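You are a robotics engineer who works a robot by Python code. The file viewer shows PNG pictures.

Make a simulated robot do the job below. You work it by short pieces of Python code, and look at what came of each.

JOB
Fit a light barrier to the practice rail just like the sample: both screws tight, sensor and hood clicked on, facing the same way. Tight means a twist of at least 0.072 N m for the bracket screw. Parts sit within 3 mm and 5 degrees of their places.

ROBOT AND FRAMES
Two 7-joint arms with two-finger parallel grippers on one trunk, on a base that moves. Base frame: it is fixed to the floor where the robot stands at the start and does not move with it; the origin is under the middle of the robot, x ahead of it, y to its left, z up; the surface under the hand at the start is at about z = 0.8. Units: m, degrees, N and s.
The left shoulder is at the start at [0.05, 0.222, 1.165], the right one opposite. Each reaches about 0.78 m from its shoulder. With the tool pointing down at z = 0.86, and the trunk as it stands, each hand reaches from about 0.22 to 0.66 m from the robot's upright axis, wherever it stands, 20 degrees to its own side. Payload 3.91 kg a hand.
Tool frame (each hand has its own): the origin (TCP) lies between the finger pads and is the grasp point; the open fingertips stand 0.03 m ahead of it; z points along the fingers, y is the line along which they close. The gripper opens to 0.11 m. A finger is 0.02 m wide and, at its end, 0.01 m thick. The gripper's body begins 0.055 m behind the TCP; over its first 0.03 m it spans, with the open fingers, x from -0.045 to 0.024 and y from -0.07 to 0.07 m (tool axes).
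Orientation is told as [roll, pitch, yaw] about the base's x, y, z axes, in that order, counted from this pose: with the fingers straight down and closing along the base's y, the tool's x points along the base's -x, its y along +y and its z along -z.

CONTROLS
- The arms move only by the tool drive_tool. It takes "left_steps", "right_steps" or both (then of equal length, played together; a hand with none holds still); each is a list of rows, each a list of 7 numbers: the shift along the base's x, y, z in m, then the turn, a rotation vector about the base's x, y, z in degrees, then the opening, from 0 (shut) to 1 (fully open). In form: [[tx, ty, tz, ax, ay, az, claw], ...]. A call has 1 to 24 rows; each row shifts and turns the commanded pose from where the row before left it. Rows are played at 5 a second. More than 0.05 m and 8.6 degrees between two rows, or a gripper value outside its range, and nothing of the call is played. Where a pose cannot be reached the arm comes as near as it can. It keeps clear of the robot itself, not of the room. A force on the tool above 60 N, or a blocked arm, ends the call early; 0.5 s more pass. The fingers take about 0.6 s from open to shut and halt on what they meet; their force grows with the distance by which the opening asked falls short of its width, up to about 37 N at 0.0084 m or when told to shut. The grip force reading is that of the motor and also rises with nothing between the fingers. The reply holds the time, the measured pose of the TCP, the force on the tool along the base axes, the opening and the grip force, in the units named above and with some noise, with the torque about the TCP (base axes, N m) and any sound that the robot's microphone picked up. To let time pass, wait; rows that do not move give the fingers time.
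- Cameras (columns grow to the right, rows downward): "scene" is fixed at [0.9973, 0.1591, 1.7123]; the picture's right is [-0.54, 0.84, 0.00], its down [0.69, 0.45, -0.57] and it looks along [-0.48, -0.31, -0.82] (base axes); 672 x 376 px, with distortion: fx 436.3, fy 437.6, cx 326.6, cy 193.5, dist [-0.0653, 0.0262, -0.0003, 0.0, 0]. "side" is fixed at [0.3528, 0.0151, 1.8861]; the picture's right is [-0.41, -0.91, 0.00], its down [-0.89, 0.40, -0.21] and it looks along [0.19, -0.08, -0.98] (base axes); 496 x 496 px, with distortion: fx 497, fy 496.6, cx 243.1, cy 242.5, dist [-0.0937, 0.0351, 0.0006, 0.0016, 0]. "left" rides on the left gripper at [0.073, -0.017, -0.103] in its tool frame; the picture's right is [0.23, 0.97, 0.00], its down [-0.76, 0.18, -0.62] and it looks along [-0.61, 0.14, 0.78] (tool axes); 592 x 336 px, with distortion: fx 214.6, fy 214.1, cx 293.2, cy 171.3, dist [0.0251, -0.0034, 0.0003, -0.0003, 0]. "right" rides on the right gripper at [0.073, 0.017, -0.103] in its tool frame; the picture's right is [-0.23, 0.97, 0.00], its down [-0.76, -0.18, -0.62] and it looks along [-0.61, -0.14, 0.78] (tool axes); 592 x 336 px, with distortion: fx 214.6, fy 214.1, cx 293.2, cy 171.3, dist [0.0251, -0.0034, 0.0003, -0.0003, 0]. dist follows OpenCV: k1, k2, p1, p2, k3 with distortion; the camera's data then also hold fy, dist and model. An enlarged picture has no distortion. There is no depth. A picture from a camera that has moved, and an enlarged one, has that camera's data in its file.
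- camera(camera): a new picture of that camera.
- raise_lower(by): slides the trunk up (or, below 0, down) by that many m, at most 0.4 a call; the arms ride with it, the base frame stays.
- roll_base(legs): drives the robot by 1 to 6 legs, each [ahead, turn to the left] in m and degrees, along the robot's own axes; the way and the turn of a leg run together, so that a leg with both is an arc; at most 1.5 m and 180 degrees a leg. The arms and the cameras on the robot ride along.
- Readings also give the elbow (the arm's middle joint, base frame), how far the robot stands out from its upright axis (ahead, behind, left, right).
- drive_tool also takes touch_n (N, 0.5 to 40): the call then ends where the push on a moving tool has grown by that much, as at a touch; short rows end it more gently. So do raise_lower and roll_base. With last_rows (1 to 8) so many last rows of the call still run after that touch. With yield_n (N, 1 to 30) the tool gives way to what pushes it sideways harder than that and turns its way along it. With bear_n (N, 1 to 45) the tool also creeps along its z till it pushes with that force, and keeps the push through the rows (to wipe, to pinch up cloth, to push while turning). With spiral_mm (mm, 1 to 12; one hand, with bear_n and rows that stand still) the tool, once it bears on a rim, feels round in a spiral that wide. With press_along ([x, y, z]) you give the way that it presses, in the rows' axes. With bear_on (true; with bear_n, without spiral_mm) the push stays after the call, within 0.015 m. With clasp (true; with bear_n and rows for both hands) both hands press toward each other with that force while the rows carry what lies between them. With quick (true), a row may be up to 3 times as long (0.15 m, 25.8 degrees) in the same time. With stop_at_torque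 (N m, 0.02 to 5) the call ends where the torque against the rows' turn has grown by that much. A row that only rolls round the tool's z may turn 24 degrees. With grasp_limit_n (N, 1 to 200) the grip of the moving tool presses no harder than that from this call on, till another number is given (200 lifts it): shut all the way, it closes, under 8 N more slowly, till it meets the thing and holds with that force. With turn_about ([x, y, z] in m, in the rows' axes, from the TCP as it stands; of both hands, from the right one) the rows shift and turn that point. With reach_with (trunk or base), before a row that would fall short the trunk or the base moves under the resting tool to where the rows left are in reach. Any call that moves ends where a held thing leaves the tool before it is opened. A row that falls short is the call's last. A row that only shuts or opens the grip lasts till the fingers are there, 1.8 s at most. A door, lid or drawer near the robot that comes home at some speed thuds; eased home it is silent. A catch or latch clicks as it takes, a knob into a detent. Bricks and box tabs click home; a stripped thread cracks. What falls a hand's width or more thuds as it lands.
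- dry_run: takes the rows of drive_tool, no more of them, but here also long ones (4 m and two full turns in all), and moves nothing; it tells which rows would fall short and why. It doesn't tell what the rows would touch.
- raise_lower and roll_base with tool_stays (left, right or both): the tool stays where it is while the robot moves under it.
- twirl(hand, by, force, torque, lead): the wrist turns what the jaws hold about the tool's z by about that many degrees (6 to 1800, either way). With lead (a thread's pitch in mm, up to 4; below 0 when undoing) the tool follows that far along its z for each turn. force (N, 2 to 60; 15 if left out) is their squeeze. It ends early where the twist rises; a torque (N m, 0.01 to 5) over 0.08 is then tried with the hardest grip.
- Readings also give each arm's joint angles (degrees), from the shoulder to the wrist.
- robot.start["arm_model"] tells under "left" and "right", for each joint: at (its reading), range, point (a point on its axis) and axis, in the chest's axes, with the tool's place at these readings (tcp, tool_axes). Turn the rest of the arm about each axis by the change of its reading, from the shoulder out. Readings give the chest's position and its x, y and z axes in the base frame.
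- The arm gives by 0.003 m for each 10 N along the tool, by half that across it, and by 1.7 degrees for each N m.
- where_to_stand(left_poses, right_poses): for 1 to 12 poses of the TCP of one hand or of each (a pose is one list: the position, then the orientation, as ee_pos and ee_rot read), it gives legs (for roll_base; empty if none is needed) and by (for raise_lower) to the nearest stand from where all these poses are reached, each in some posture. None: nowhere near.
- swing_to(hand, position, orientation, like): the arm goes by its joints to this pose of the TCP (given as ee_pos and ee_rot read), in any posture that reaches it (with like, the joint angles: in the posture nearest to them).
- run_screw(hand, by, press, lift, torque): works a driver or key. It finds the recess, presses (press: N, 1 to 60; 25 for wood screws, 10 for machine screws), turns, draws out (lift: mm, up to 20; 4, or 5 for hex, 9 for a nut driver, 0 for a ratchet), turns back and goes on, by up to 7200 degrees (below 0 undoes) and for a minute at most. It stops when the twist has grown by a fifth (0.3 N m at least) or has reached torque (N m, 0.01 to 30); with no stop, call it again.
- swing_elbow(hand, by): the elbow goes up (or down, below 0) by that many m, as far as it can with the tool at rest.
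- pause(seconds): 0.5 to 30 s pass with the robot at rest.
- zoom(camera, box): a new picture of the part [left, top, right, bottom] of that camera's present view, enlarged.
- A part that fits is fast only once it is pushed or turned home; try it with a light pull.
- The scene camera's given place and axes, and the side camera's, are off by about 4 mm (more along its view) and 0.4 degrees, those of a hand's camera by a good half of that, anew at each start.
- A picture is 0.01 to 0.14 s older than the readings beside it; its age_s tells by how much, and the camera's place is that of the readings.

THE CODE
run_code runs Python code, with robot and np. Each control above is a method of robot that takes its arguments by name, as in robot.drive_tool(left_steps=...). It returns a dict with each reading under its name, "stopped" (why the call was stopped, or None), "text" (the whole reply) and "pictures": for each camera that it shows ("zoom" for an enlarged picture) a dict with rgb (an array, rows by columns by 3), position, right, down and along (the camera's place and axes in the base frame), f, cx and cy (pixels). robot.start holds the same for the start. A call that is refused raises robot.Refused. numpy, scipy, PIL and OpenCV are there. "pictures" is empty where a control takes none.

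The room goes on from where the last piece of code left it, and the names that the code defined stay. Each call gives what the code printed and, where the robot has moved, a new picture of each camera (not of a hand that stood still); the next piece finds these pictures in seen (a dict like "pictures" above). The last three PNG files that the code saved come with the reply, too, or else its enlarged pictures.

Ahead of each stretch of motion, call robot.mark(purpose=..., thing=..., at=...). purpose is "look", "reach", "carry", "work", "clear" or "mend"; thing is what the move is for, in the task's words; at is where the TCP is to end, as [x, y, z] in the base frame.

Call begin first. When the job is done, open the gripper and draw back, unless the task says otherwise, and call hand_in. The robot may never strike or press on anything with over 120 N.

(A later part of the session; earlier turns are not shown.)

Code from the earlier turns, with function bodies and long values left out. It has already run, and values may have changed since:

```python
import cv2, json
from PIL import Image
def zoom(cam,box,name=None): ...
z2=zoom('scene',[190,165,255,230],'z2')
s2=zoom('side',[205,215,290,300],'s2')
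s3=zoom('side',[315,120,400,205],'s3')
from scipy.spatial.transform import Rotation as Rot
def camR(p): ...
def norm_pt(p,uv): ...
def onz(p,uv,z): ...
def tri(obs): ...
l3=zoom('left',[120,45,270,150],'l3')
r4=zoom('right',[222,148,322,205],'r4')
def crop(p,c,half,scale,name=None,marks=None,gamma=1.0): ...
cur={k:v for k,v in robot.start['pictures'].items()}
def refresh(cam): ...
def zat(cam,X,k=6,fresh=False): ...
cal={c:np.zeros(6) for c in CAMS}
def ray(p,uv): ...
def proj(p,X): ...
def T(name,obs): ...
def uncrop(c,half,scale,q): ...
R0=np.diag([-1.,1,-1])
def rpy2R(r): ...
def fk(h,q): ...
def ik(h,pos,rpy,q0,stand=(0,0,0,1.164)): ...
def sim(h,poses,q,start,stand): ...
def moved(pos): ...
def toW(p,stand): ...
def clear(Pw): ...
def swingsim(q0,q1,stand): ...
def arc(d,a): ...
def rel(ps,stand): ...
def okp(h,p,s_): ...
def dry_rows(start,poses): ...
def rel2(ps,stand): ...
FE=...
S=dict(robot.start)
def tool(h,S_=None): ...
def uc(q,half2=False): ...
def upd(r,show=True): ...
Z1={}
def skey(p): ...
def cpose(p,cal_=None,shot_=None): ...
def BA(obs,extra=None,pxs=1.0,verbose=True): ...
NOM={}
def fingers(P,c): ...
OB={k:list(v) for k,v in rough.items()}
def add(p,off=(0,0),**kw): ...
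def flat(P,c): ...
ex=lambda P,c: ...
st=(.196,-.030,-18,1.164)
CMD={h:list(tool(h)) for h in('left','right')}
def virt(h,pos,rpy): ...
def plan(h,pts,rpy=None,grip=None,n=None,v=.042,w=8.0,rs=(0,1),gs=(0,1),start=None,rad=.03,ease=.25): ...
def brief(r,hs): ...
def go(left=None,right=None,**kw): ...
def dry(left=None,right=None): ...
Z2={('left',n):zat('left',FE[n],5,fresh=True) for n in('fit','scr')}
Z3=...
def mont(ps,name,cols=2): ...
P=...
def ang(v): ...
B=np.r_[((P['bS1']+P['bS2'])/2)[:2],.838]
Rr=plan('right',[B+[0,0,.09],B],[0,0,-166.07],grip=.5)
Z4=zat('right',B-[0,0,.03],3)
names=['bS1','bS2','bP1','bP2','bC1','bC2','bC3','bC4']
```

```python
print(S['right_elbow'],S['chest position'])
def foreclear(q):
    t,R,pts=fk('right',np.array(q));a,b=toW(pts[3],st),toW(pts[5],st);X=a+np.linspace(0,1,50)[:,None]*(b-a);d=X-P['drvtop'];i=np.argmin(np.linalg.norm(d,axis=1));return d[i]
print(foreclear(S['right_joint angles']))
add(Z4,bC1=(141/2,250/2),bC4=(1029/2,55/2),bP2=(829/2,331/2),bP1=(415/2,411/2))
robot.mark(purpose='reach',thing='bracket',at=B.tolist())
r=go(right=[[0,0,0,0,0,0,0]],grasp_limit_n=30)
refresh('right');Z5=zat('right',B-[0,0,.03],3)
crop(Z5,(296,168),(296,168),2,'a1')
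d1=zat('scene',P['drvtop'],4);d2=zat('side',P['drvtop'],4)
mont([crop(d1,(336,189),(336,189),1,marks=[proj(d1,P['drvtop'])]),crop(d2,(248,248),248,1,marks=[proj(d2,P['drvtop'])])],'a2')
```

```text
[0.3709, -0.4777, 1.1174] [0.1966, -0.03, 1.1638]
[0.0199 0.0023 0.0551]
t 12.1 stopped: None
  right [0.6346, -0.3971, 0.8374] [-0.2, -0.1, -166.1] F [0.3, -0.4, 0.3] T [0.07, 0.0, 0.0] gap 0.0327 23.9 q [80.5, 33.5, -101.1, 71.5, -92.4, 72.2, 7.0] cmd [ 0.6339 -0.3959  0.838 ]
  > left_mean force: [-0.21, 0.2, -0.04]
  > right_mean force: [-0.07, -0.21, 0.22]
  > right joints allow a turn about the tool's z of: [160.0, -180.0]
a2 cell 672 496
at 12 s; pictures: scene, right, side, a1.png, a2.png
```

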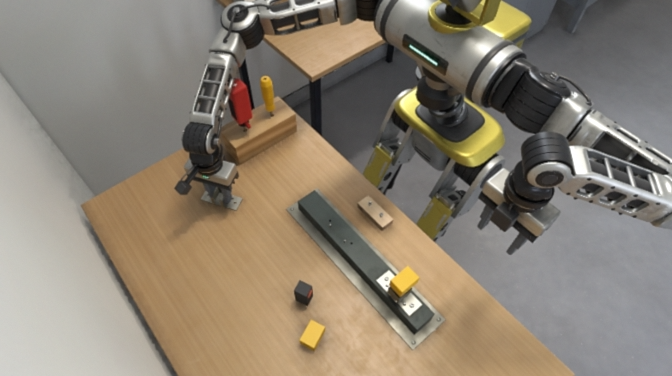

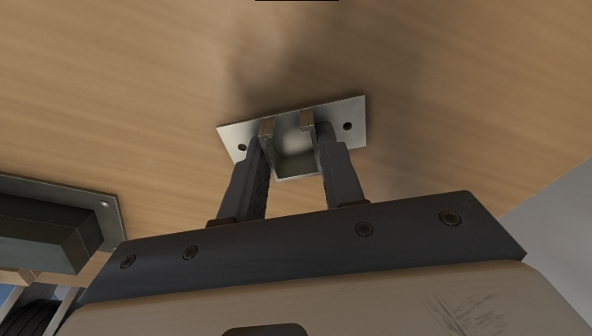

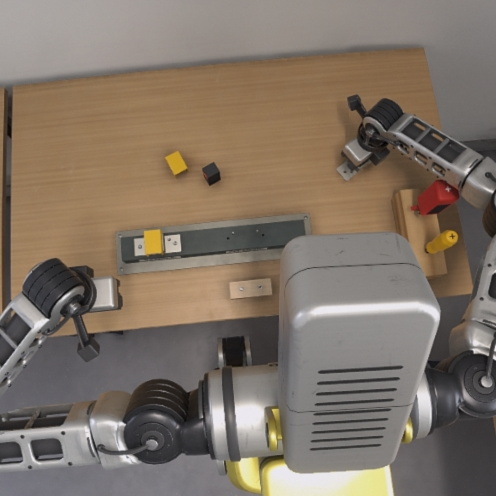

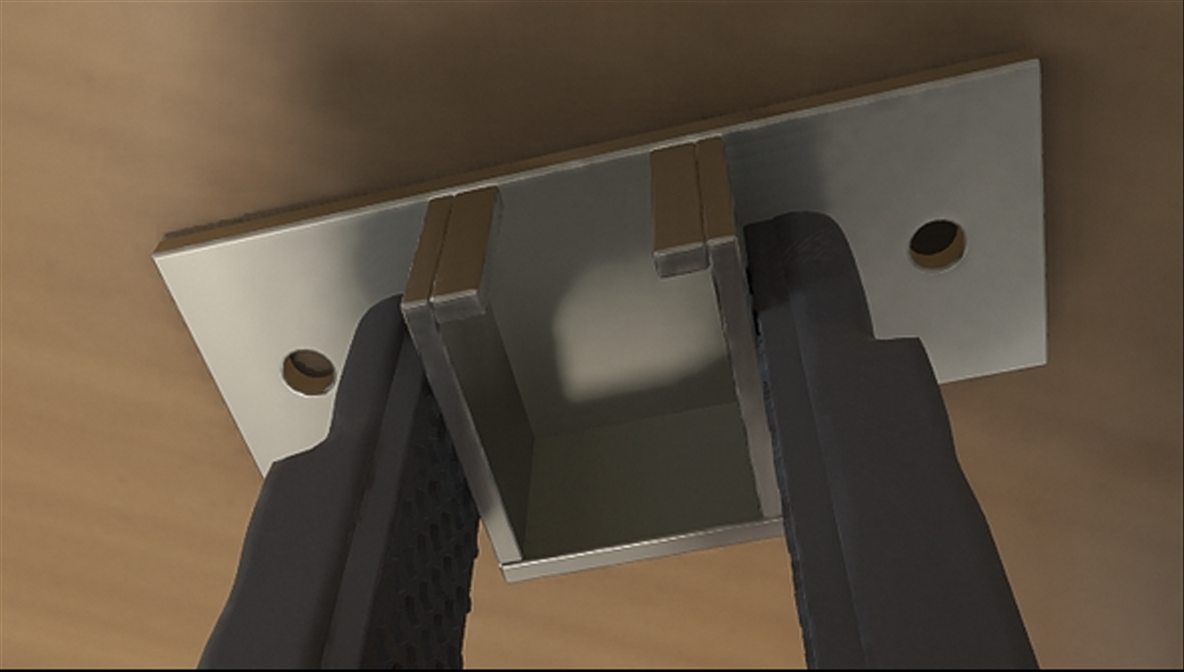

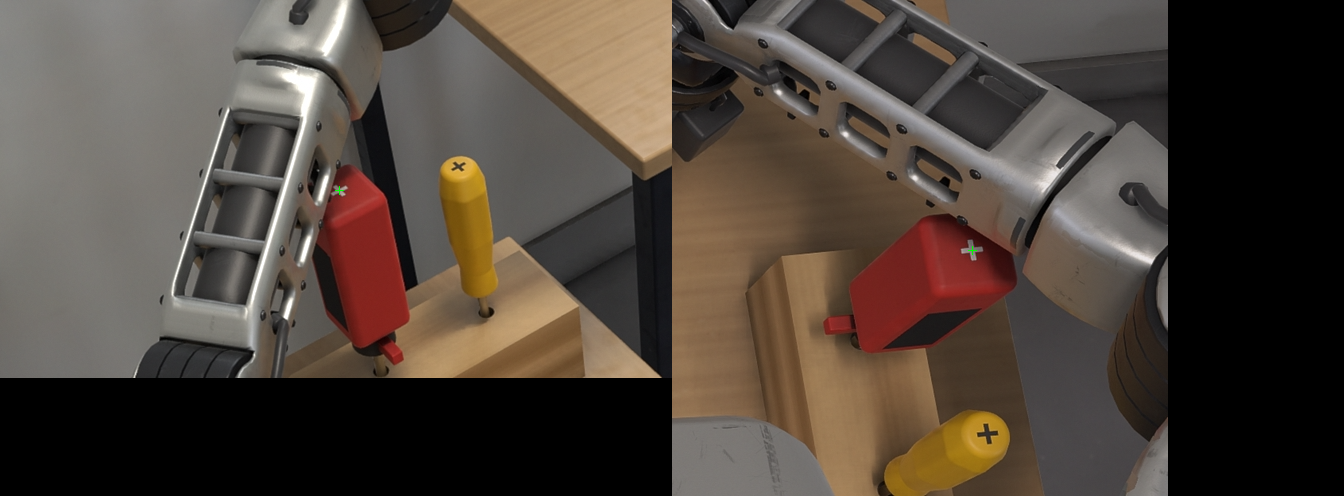

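```python
def tooltri(p,uv,z):
    o,Rc=NOM[p['cam']];cc=cal[p['cam']];o=o+Rc@cc[:3];d=Rc@cv2.Rodrigues(cc[3:])[0]@norm_pt(p,uv);return o+d*(z-o[2])/d[2]
a=tooltri(Z5,(309/2,373/2),.0368);b=tooltri(Z5,(937.5/2,245/2),.0368);print(a,b,(a+b)/2,np.linalg.norm(a-b))
C=(P['holeL']+P['holeR'])/2
H=np.r_[C[:2],.893]
Rr=plan('right',[B+[0,0,.11],H+[0,0,.055],H],[0,0,-18.07],rs=(.1,.92),n=24,rad=.05);print(np.abs(Rr).max(0));dry(right=Rr)
robot.mark(purpose='carry',thing='bracket',at=[C[0],C[1],.878])
r=go(right=Rr)
Z6={c:zat(c,C+[0,0,.01],k,fresh=True) for c,k in(('right',2.5),('left',5),('scene',6),('side',6))}
crop(Z6['right'],(296,168),(296,168),2,'a1')
mont([Z6['left'],Z6['scene'],Z6['side']],'a2')
```

```text
[-0.0011 -0.0386  0.0368] [-0.001   0.038   0.0368] [-0.001  -0.0003  0.0368] 0.07656332461671336
[0.0045 0.0219 0.0212 0.     0.     7.5203 0.    ]
every row is in reach
t 14.6 stopped: stopped in row 10 (right hand): the held thing left the tool; the commanded pose is now the measured one
  right [0.6202, -0.3276, 0.9481] [0.1, 0.0, -116.1] F [0.7, 0.1, 0.4] T [0.0, 0.01, 0.01] gap 0.0 15.5 q [91.2, 33.7, -96.5, 87.5, -88.8, 84.2, -28.2] cmd [ 0.6202 -0.3276  0.9481]
  > right joints allow a turn about the tool's z of: [200.0, -140.0]
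  > heard: thud
  > stopped in row 10 (right hand): the held thing left the tool; the commanded pose is now the measured one
a2 cell 672 496
at 15 s; pictures: scene, right, side, a1.png, a2.png
```

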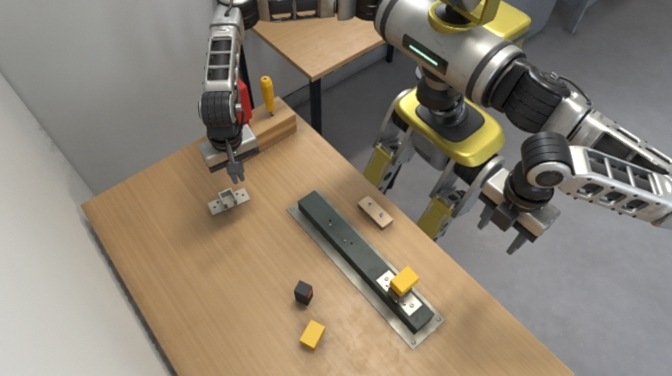

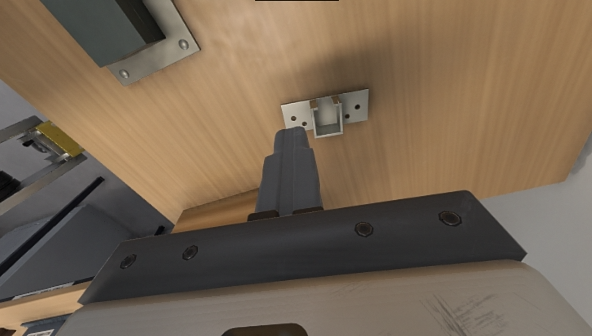

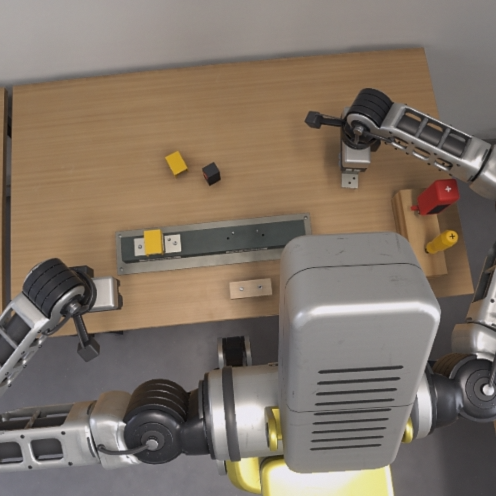

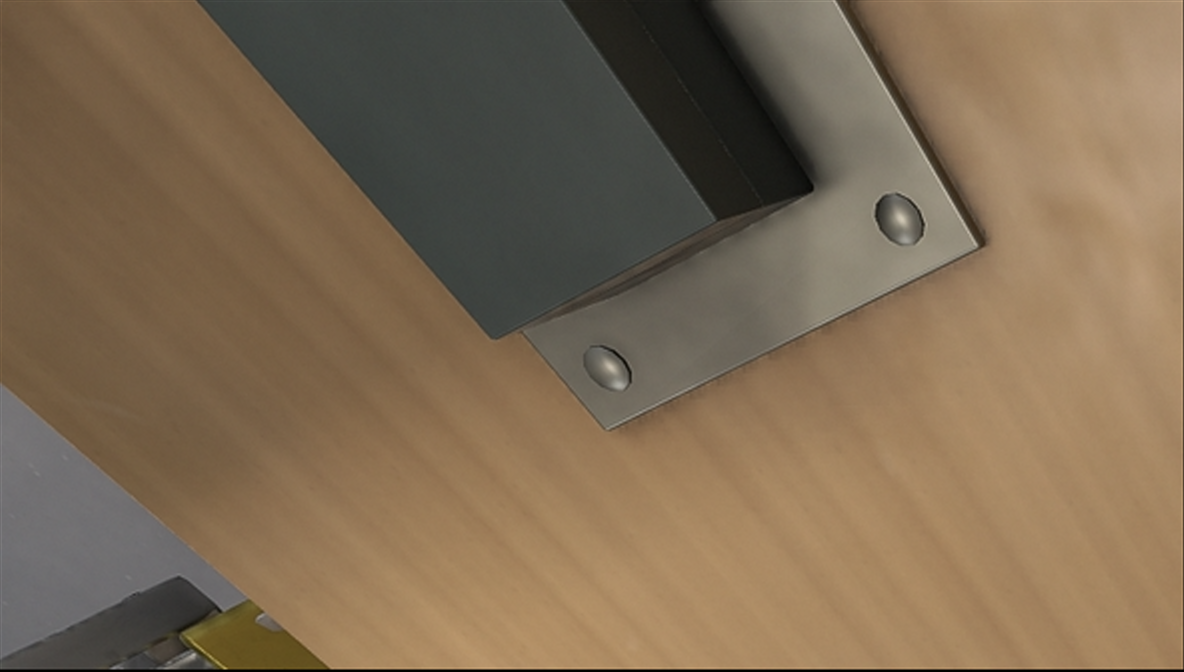

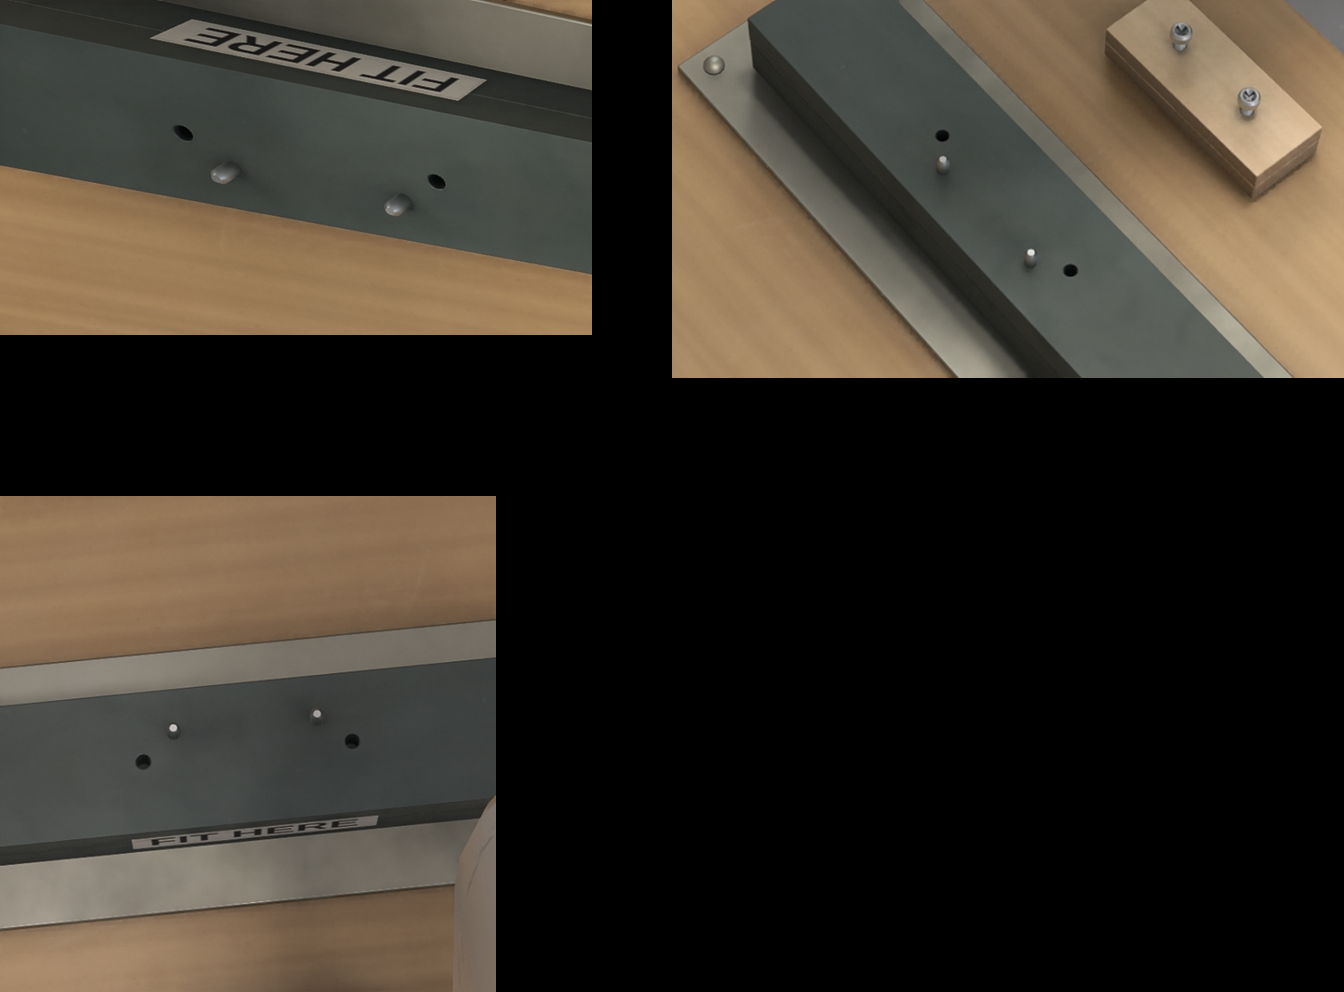

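```python
g=onz(cur['scene'],(228,201),.805);print(g)
Z7={c:zat(c,g,k) for c,k in(('right',5),('scene',6),('side',6))}
crop(Z7['right'],(296,168),(296,168),2,'a1')
mont([Z7['scene'],Z7['side']],'a2')
```

```text
[ 0.6323 -0.3762  0.805 ]
a2 cell 672 496
at 15 s; pictures: a1.png, a2.png
```

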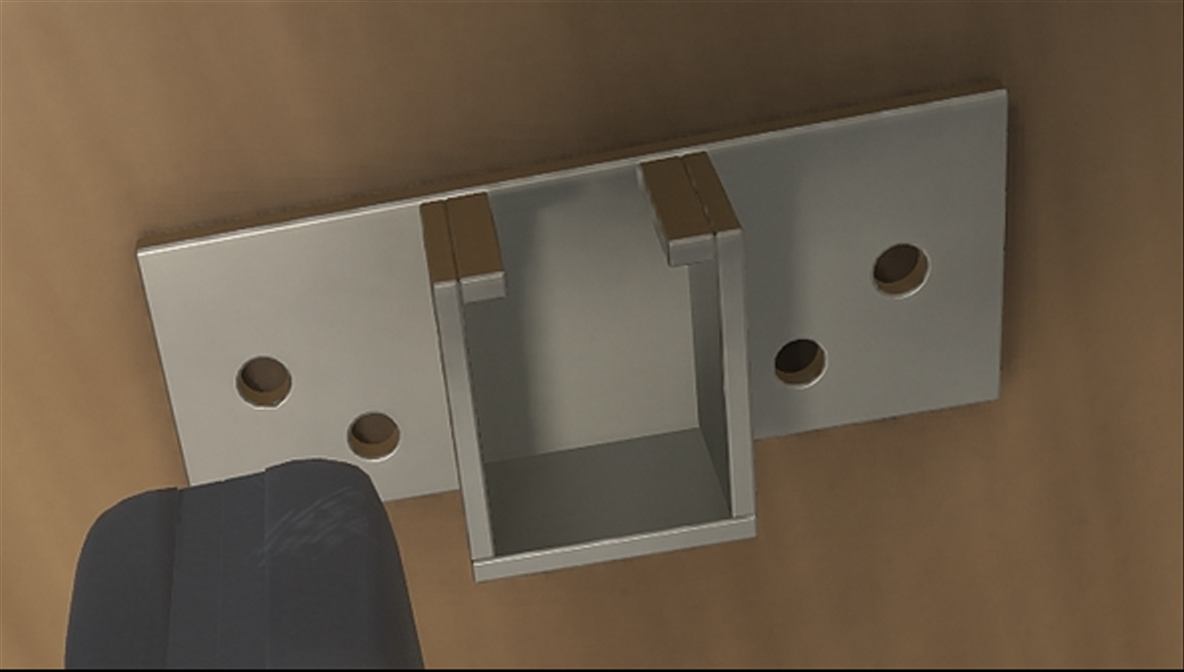

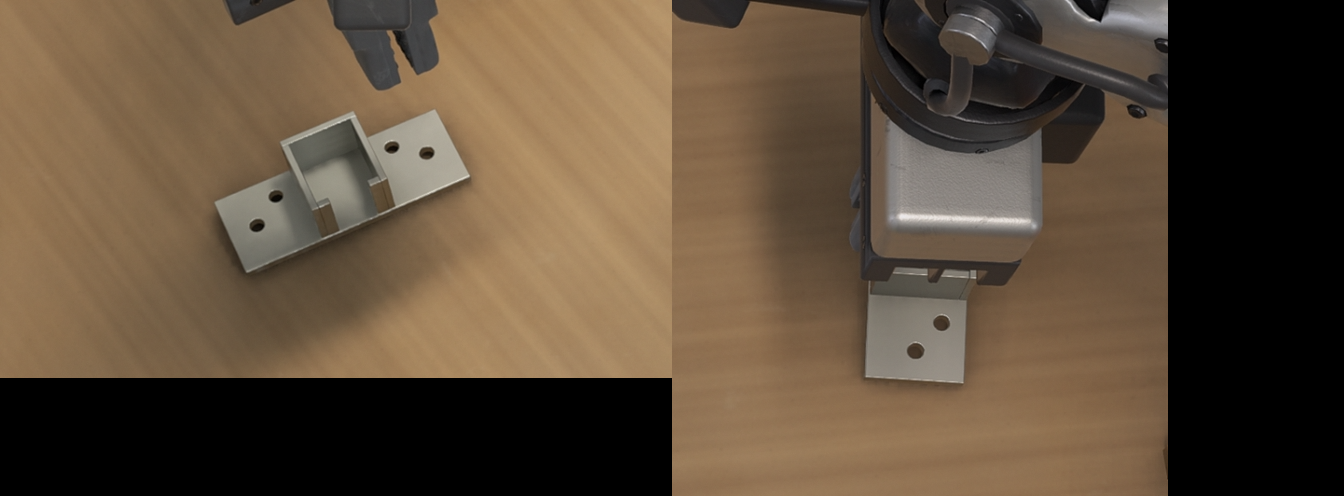

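```python
add(Z7['right'],cS1=(264/2,382/2),cP1=(373.5/2,436/2),cS2=(902/2,270/2),cP2=(801/2,363/2),cC1=(137/2,252/2),cC4=(1007/2,90/2),cC3=(999/2,398/2))
add(Z7['scene'],cS1=(427,153.5),cP1=(392,147.5),cS2=(257.5,225.5),cP2=(276,196.5),cC1=(470,175),cC4=(246,272),cC3=(215,203))
add(Z7['side'],(672,0),cS1=(915.5,351),cP1=(941.5,323),cC1=(865,377))
P=BA(OB,ex,verbose=['cS1','cS2','cP1','cP2','holeL','holeR','drvtop'])
c_=(P['cS1']+P['cS2'])/2;yw=ang(P['cS2']-P['cS1'])-90;print(c_,yw,ang(P['cC4']-P['cC1'])-90,S['right_elbow'])
q,e=ik('right',np.r_[c_[:2],.836],[0,0,yw],np.array(S['right_joint angles']),st);print(q,foreclear(q))
q,e=ik('right',B,[0,0,-166],np.array(S['right_joint angles']),st);print(q,foreclear(q))
```

```text
scene [-1.9   2.16 -0.08] [-0.073 -0.131  0.21 ]
side [-0.88 -2.96  3.33] [ 0.168 -0.054 -0.046]
left [-2.13 -1.29 -1.75] [-0.001 -0.317  0.219]
right [ 0.84 -3.39  3.86] [ 0.037 -0.109 -0.199]
 shot left [0.3239 0.0582 1.2494] [-0.01 -0.07 -0.12] [-0.013 -0.012  0.056]
 shot left [ 0.5236 -0.0752  1.2488] [-0.04 -0.41 -0.26] [ 0.045  0.003 -0.024]
 shot left [0.4503 0.2175 1.1616] [-0.15  0.06 -0.19] [-0.019 -0.046  0.017]
 shot right [ 0.6735 -0.4195  1.2478] [-0.18 -0.55 -0.16] [ 0.049 -0.042  0.006]
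 shot right [ 0.301  -0.2595  1.2345] [ 0.08 -0.34  0.29] [ 0.03  -0.021  0.009]
 shot right [ 0.4028 -0.3703  1.2316] [-0.49  0.82 -0.22] [-0.075  0.007 -0.07 ]
 shot right [ 0.7088 -0.3956  0.9394] [-0.6  -0.5   0.22] [ 0.017 -0.022 -0.004]
 shot right [ 0.3961 -0.4317  1.2522] [ 0.18 -0.27 -0.13] [0.018 0.011 0.002]
 shot right [ 0.6675 -0.2706  1.0499] [-0.02  0.55 -0.07] [-0.035 -0.001  0.013]
holeR [ 0.5584 -0.1208  0.8366] sd [0.36 0.34 0.59] [0.07, 0.2, 0.44, 0.04, 0.36, 0.09]
holeL [ 0.582  -0.0485  0.8366] sd [0.4  0.36 0.59] [0.01, 0.18, 0.36, 0.04, 0.28, 0.04]
drvtop [ 0.4641 -0.444   1.0238] sd [0.32 0.32 0.58] [0.35, 0.14, 0.23, 0.07, 0.2]
cS1 [ 0.5966 -0.3582  0.8014] sd [0.38 0.46 1.  ] [0.03, 0.03, 0.01]
cP1 [ 0.6026 -0.3722  0.8019] sd [0.38 0.5  1.02] [0.16, 0.13, 0.05]
cS2 [ 0.6636 -0.3943  0.8022] sd [0.44 0.91 1.66] [0.04, 0.04]
cP2 [ 0.6485 -0.3967  0.8028] sd [0.51 1.06 1.91] [0.13, 0.13]
[ 0.6301 -0.3763  0.8018] -118.34477871039721 -118.64316629338224 [0.3745, -0.4779, 1.168]
[  79.9746   32.956  -100.653    74.5515  -94.0615   72.2925  -36.63  ] [0.014  0.0098 0.0549]
[ 79.6265  33.6897 -99.4978  71.611  -93.59    72.8511   7.1913] [0.0192 0.002  0.0534]
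at 15 s; pictures: none, as the robot has not moved
```

```python
for h,sg in(('left',-1),('right',1)): NOM[h]=(np.array([.073,sg*.0171,-.1026]),NOM[h][1])
P=BA(OB,ex,verbose=False)
def toolfrom(p):
    o,R=cpose(p);o0,Rc=NOM[p['cam']];cc=cal[p['cam']];oc=o0+Rc@cc[:3];Rcc=Rc@cv2.Rodrigues(cc[3:])[0]
    Rt=R@Rcc.T;return o-Rt@oc,Rt
def R2rpy(R): return Rot.from_matrix(R@R0.T).as_euler('xyz',degrees=True)
for p in (Z3['brk'],Z4,Z2['right','drv'],Z7['right']):
    t,R=toolfrom(p);print(t,R2rpy(R))
zb=P['bS1'][2]
for i in(0,1):
    a=onz(*OB['cS1'][i],zb);b=onz(*OB['cS2'][i],zb);print((a+b)/2,ang(b-a)-90)
a=onz(*OB['cS1'][0],zb);b=onz(*OB['cS2'][0],zb);a2=onz(*OB['cS1'][1],zb);b2=onz(*OB['cS2'][1],zb)
B=np.r_[((a+b+a2+b2)/4)[:2],.8362]
CMD['right'][0]=(toolfrom(Z7['right'])[0]*2+CMD['right'][0])/3
Rr=plan('right',[B+[0,0,.06],B],[0,0,-118.4],grip=.5,gs=(0,.45),n=8);dry(right=Rr)
robot.mark(purpose='mend',thing='bracket',at=B.tolist())
r=go(right=Rr,grasp_limit_n=200)
r=go(right=[[0,0,0,0,0,0,0]]*2)
def zbox(cam,box):
    p=robot.zoom(camera=cam,box=list(box))['pictures']['zoom'];p['cam']=cam;return p
BOX=[194,84,391,196]
Z8=zbox('right',BOX);crop(Z8,(296,168),(296,168),2,'a1');print(S['right_elbow'])
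```

```text
scene [-1.81  2.27 -0.37] [-0.064 -0.13   0.213]
side [-1.01 -3.08  2.97] [ 0.159 -0.052 -0.044]
left [-1.8  -1.05 -1.8 ] [ 0.014 -0.329  0.219]
right [ 0.63 -3.2   3.77] [ 0.046 -0.102 -0.195]
[ 0.5996 -0.4203  1.1446] [   0.0476    0.2958 -166.0776]
[ 0.634  -0.3963  0.8364] [  -0.0318   -0.0701 -165.9099]
[ 0.46   -0.4698  1.1494] [  0.1884   0.0806 -18.0971]
[ 0.6198 -0.3291  0.9478] [   0.1127   -0.1289 -116.206 ]
[ 0.6299 -0.3767  0.8009] -118.62393066552755
[ 0.6296 -0.3767  0.8009] -118.75217757701938
every row is in reach
t 16.6 stopped: None
  right [0.6299, -0.3763, 0.835] [-0.4, 0.1, -118.2] F [0.2, 0.3, 0.0] T [0.01, -0.01, 0.0] gap 0.0556 0.0 q [79.5, 33.0, -99.8, 74.5, -94.4, 73.0, -36.9] cmd [ 0.6298 -0.3767  0.8362]
  > right joints allow a turn about the tool's z of: [210.0, -130.0]
t 17.3 stopped: None
  right [0.6298, -0.3762, 0.835] [-0.2, -0.1, -118.5] F [-0.5, -0.8, -0.3] T [-0.07, -0.1, -0.01] gap 0.0324 36.8 q [79.5, 33.0, -99.7, 74.5, -94.5, 73.0, -36.6] cmd [ 0.6298 -0.3767  0.8362]
  > left_mean force: [-0.16, -0.24, 0.11]
  > right_mean force: [0.03, -0.47, 0.17]
  > right joints allow a turn about the tool's z of: [210.0, -130.0]
[0.3703, -0.4751, 1.1104]
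at 17 s; pictures: scene, right, side, a1.png
```

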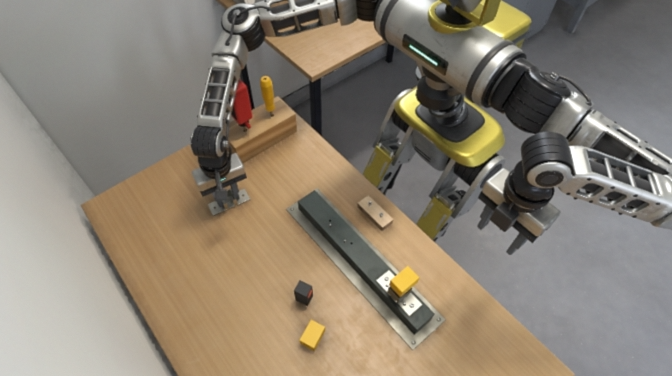

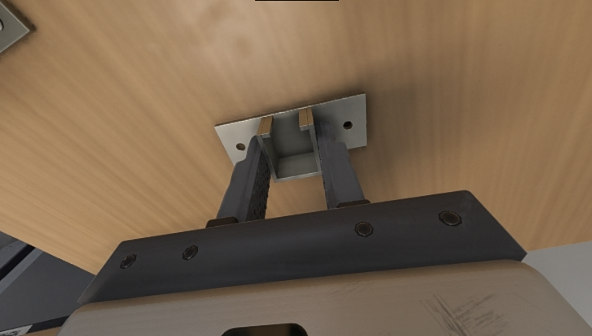

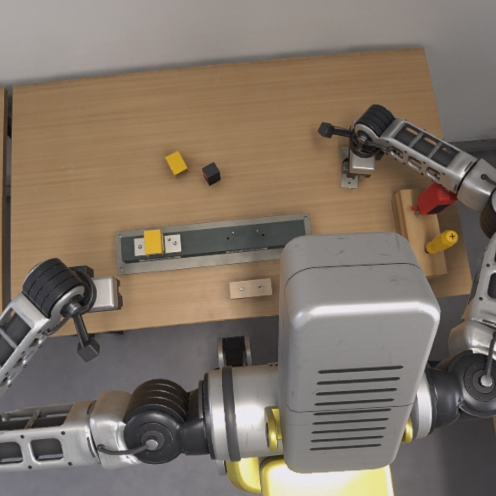

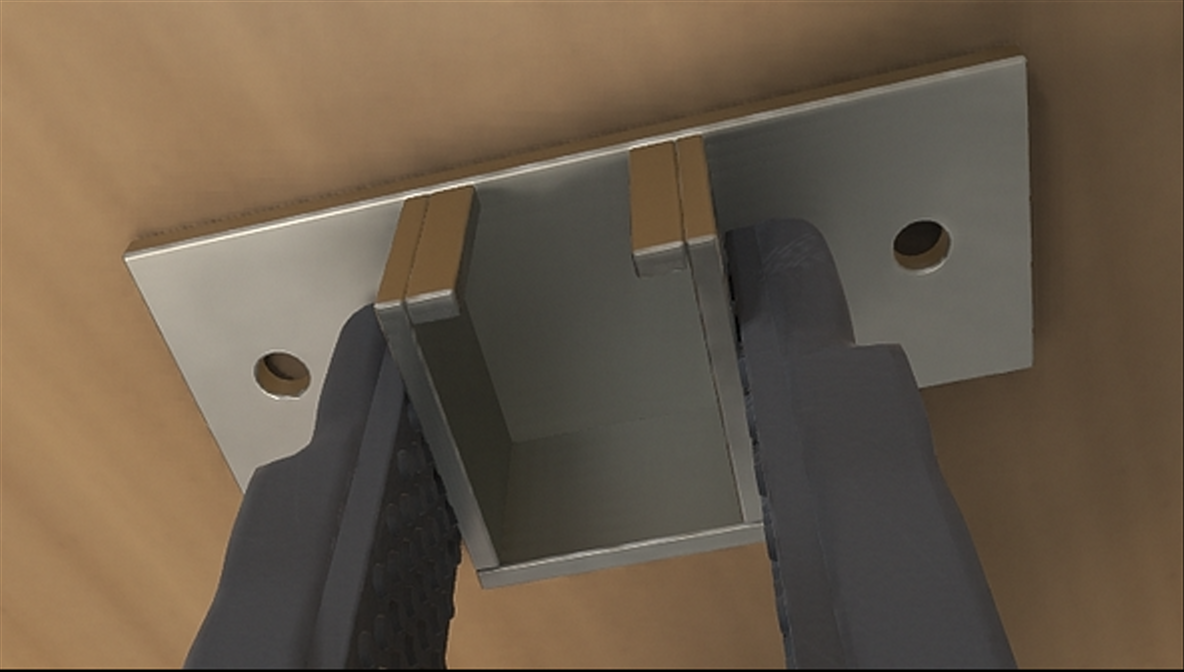

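```python
def shiftof(pa,pb,c,h=22):
    a=cv2.cvtColor(pa['rgb'],cv2.COLOR_RGB2GRAY).astype(np.float32);b=cv2.cvtColor(pb['rgb'],cv2.COLOR_RGB2GRAY).astype(np.float32)
    g=lambda i:np.hypot(cv2.Sobel(i,-1,1,0),cv2.Sobel(i,-1,0,1));a,b=g(a),g(b)
    x,y=int(c[0]),int(c[1]);m=cv2.matchTemplate(b,a[y-h:y+h,x-h:x+h],cv2.TM_CCOEFF_NORMED);_,v,_,l=cv2.minMaxLoc(m);return l[0]+h-x,l[1]+h-y,round(v,2)
robot.mark(purpose='carry',thing='bracket',at=[C[0],C[1],.876])
r=go(right=plan('right',[B+[0,.004,.022]],n=4))
Z9=zbox('right',BOX);crop(Z9,(296,168),(296,168),2,'a1')
print([shiftof(Z8,Z9,c) for c in((141,188),(461,123),(208,152),(338,122))])
```

```text
t 18.4 stopped: None
  right [0.6289, -0.3736, 0.8588] [-0.2, -0.1, -118.5] F [0.6, 0.6, -1.3] T [0.01, 0.01, 0.02] gap 0.0324 37.2 q [81.7, 33.8, -98.9, 77.0, -93.7, 75.4, -35.4] cmd [ 0.6298 -0.3727  0.8582]
  > right joints allow a turn about the tool's z of: [210.0, -130.0]
[(0, 0, 0.94), (0, 0, 0.9), (0, 0, 0.99), (0, 0, 0.98)]
at 18 s; pictures: scene, right, side, a1.png
```

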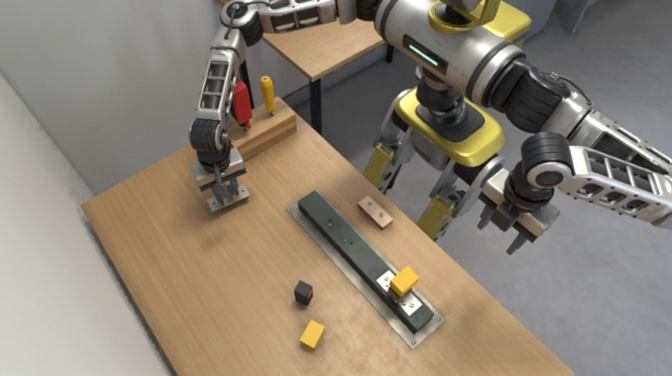

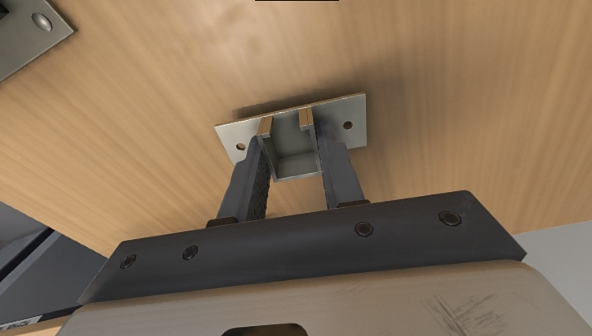

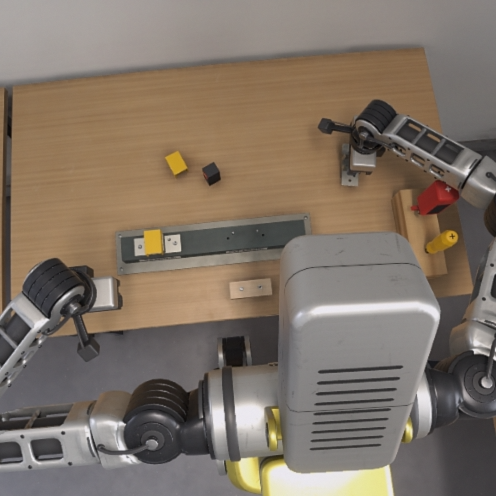

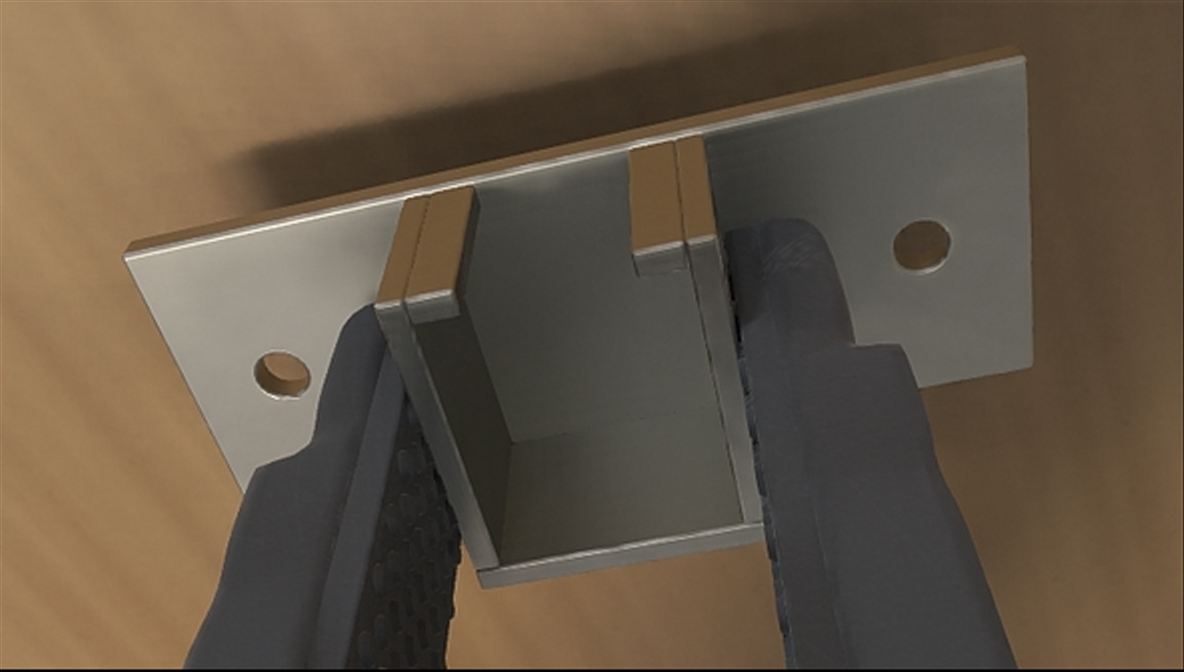

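```python
a=tooltri(Z9,(282.5/2,375.5/2),.0345);b=tooltri(Z9,(922/2,247/2),.0345);print(a,b,(a+b)/2,np.linalg.norm(a-b),ang(b-a))
C=(P['holeL']+P['holeR'])/2
yawF=-18.07+(ang(b-a)-90);Rf=rpy2R([0,0,yawF]);print(yawF,ang(Rf@(b-a)))
off=Rf@((a+b)/2)
H=np.r_[(C-off)[:2],.891];print(H)
Rr=plan('right',[[.625,-.34,.908],H+[0,0,.017],H],[0,0,yawF],rs=(.03,.92),n=20,rad=.04);dry(right=Rr)
r=go(right=Rr)
Z6={c:zat(c,C+[0,0,.01],k,fresh=True) for c,k in(('left',5),('scene',6))}
Z6['right']=zbox('right',[175,50,412,184]);Z9b=zbox('right',BOX)
print([shiftof(Z8,Z9b,c) for c in((141,188),(461,123),(208,152),(338,122))])
crop(Z6['right'],(296,168),(296,168),2,'a1')
mont([crop(Z6['left'],(296,168),(230,130),2.5),crop(Z6['scene'],(336,189),(230,150),2.5)],'a2',1)
```

```text
[ 0.001  -0.0384  0.0345] [0.0008 0.038  0.0345] [ 0.0009 -0.0002  0.0345] 0.07647543186527062 90.15444724425686
-17.915552755743143 71.93
[ 0.5711 -0.0846  0.891 ]
every row is in reach
t 22.8 stopped: None
  right [0.5722, -0.0848, 0.892] [-0.1, 0.0, -18.0] F [0.0, 0.6, -1.7] T [-0.01, -0.03, 0.0] gap 0.0324 37.4 q [85.0, 2.9, -100.1, 90.6, -95.1, 79.9, -91.5] cmd [ 0.5711 -0.0846  0.891 ]
  > right joints allow a turn about the tool's z of: [280.0, -80.0]
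[(0, 0, 0.77), (0, 0, 0.83), (0, 0, 0.82), (0, 0, 0.72)]
a2 cell 1150 750
at 23 s; pictures: scene, right, side, a1.png, a2.png
```

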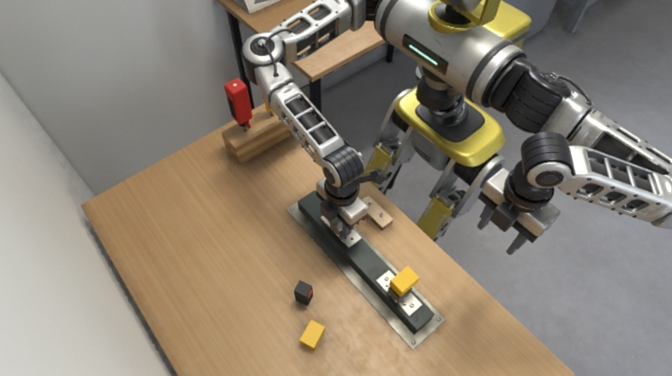

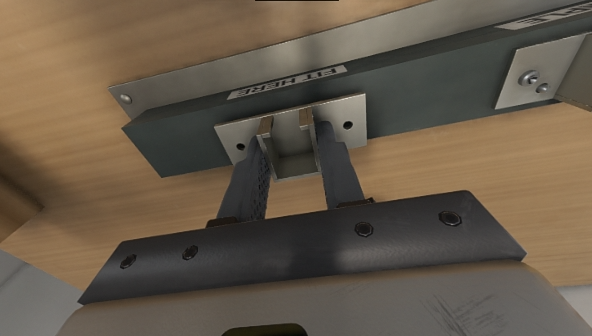

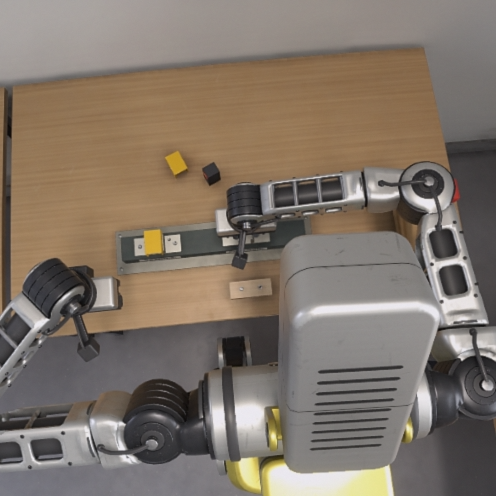

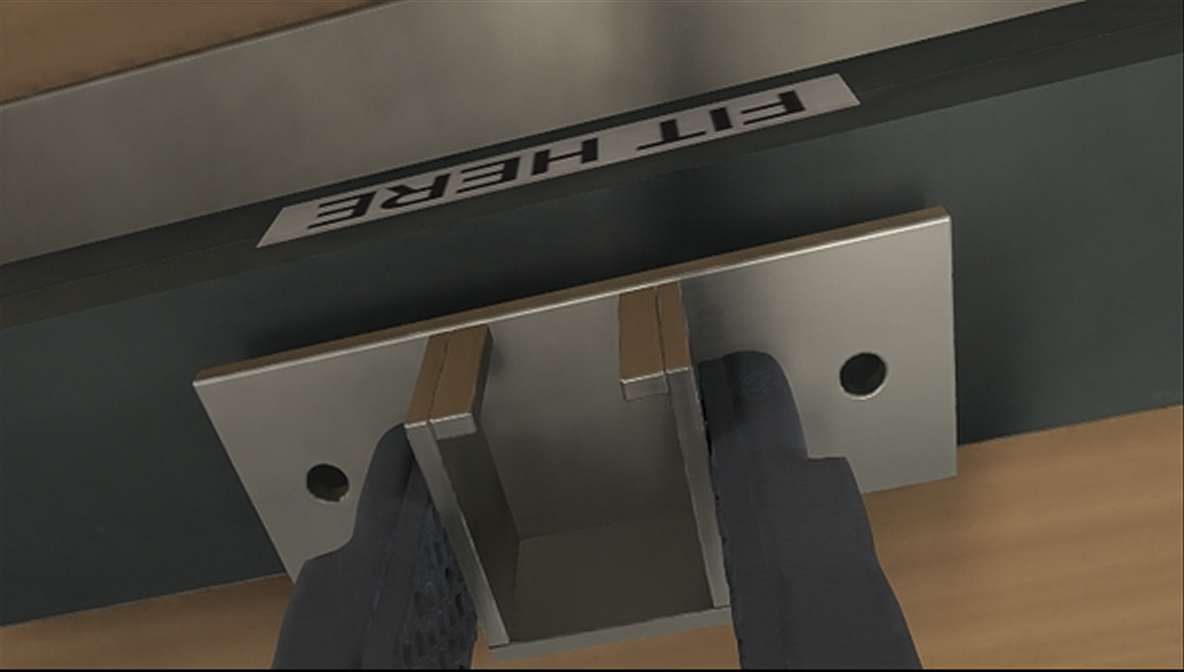

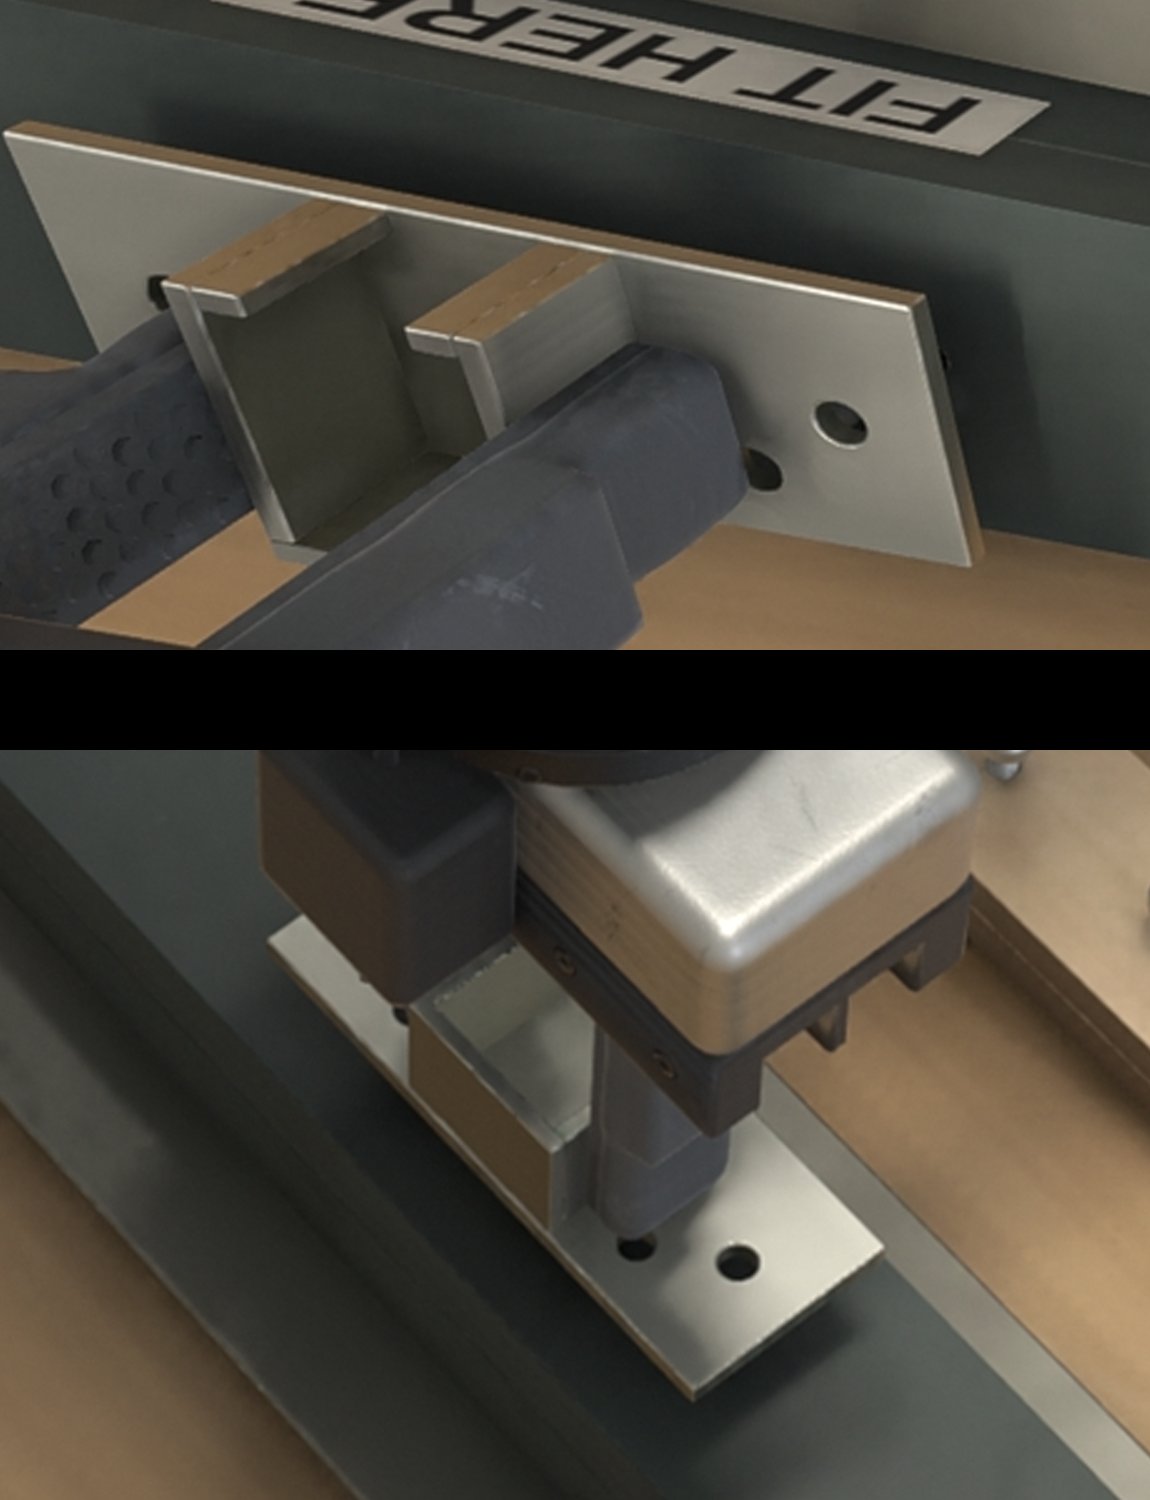

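```python
uL=lambda q:uncrop((296,168),(230,130),2.5,q);uS=lambda q:uncrop((336,189),(230,150),2.5,(q[0],q[1]-750));h2=lambda q:(q[0]/2,q[1]/2)
add(Z2['left','fit'],lTR=(139,47),lBR=(181,28),lTL=(447,109),lBL=(474,88))
add(l3,lTR=(262,188),lBR=(272,178),lTL=(398,256),lBL=(405,244))
add(s2,lTL=(122,213),lTR=(365,189))
add(Z6['left'],lTL=uL((980,156)),lBL=uL((1051,102)),dS2=uL((841,425)),dC3=uL((970,566)),dC4=uL((913,308)),dC1=uL((4,131)))
add(Z6['scene'],dS2=uS((738,1263)),dC3=uS((693,1392)),dC4=uS((884,1247)),dC2=uS((268,940)))
add(Z6['right'],lTR=h2((255,248)),lBR=h2((284,208)),lTL=h2((860,103)),lBL=h2((838,73)),dS2=h2((863,376)),dS1=h2((328,483)),dC3=h2((956,475)),dC4=h2((950,217)),dC1=h2((193,383)))
P=BA(OB,ex,verbose=['dS2','dC3','dC4','dC1','holeL','holeR','lTR','lTL','lBL','lBR'])
zz_=P['dS2'][2];e1=onz(*OB['dS1'][0],zz_)
print(P['dS2']-P['holeL'],e1-P['holeR'],toolfrom(Z6['right'])[0])
```

```text
scene [-2.12  2.47 -0.48] [-0.059 -0.121  0.248]
side [-0.88 -3.13  2.98] [ 0.177 -0.063 -0.006]
left [-1.81 -1.15 -1.81] [-0.042 -0.346  0.25 ]
right [ 0.7  -3.3   3.64] [ 0.03  -0.121 -0.161]
 shot left [0.3239 0.0582 1.2494] [-0.09 -0.03 -0.1 ] [-0.014 -0.015  0.055]
 shot left [ 0.5236 -0.0752  1.2488] [-0.15 -0.39 -0.33] [ 0.047 -0.003 -0.025]
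 shot left [0.4503 0.2175 1.1616] [-0.24  0.19 -0.19] [-0.039 -0.056  0.012]
 shot right [ 0.6735 -0.4195  1.2478] [-0.07 -0.52 -0.28] [ 0.051 -0.047  0.003]
 shot right [ 0.301  -0.2595  1.2345] [ 0.27 -0.27  0.39] [ 0.021 -0.012  0.008]
 shot right [ 0.4028 -0.3703  1.2316] [-0.35  0.83 -0.19] [-0.079  0.017 -0.065]
 shot right [ 0.7088 -0.3956  0.9394] [-0.47 -0.49  0.17] [ 0.017 -0.017 -0.003]
 shot right [ 0.3961 -0.4317  1.2522] [ 0.3  -0.28 -0.15] [0.018 0.017 0.005]
 shot right [ 0.6675 -0.2706  1.0499] [ 0.14  0.55 -0.09] [-0.035  0.009  0.017]
 shot right [ 0.508  -0.046   0.9942] [-0.07 -0.59 -0.14] [ 0.027 -0.005  0.007]
 shot left [0.4504 0.2168 1.1635] [-0.01 -0.15 -0.07] [0.011 0.    0.011]
holeR [ 0.5587 -0.1208  0.837 ] sd [0.31 0.3  0.56] [0.07, 0.19, 0.37, 0.01, 0.25, 0.07]
holeL [ 0.5824 -0.0484  0.837 ] sd [0.35 0.32 0.55] [0.05, 0.18, 0.3, 0.06, 0.18, 0.02]
lTR [ 0.5314 -0.12    0.8274] sd [0.35 0.45 0.81] [0.1, 0.08, 0.14, 0.24]
lBR [ 0.5315 -0.1201  0.8093] sd [0.4  0.68 1.09] [0.25, 0.4, 0.18]
lTL [ 0.5595 -0.0337  0.828 ] sd [0.38 0.36 0.69] [0.37, 0.45, 0.28, 0.25, 0.1]
lBL [ 0.5593 -0.0337  0.8102] sd [0.4  0.41 0.75] [0.09, 0.04, 0.08, 0.14]
dS2 [ 0.5821 -0.0484  0.8571] sd [0.39 0.36 0.63] [0.14, 0.11, 0.04]
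dC3 [ 0.6036 -0.0431  0.8567] sd [0.4  0.36 0.62] [0.05, 0.09, 0.08]
dC4 [ 0.568  -0.0314  0.8566] sd [0.38 0.35 0.63] [0.29, 0.37, 0.1]
dC1 [ 0.5368 -0.1266  0.8564] sd [0.46 1.11 1.43] [0.06, 0.06]
[-0.0002  0.      0.0201] [-0.0004  0.      0.0201] [ 0.5714 -0.0848  0.8913]
at 23 s; pictures: none, as the robot has not moved
```

```python
rows=[[.0003,0,-.004,0,0,0,0],[0,0,-.004,0,0,0,0]]+[[0,0,-.002,0,0,0,0]]*3+[[0,0,-.001,0,0,0,0]]*3+[[0,0,0,0,0,0,0]]*2
r=go(right=rows,touch_n=8)
Z10={c:zat(c,C+[0,0,.01],k,fresh=True) for c,k in(('left',5),('scene',6))}
Z10['right']=zbox('right',BOX)
print([shiftof(Z8,Z10['right'],c) for c in((141,188),(461,123),(208,152),(338,122))])
mont(list(Z10.values()),'a1')
```

```text
t 25.2 stopped: stopped in row 9 (right hand): the force on the tool changed by as much as was asked; the commanded pose now lies on the row's line, as far along as the tool got
  right [0.5707, -0.0851, 0.8783] [0.0, 0.0, -18.0] F [-0.9, -0.4, 0.0] T [0.02, -0.02, 0.01] gap 0.0324 37.3 q [83.7, 2.6, -101.2, 89.7, -96.3, 78.6, -91.7] cmd [ 0.5707 -0.0851  0.8783]
  > right joints allow a turn about the tool's z of: [280.0, -80.0]
  > stopped in row 9 (right hand): the force on the tool changed by as much as was asked; the commanded pose now lies on the row's line, as far along as the tool got
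[(0, 0, 0.74), (0, 0, 0.85), (0, 0, 0.84), (0, 0, 0.74)]
a1 cell 672 378
at 25 s; pictures: scene, right, side, a1.png
```

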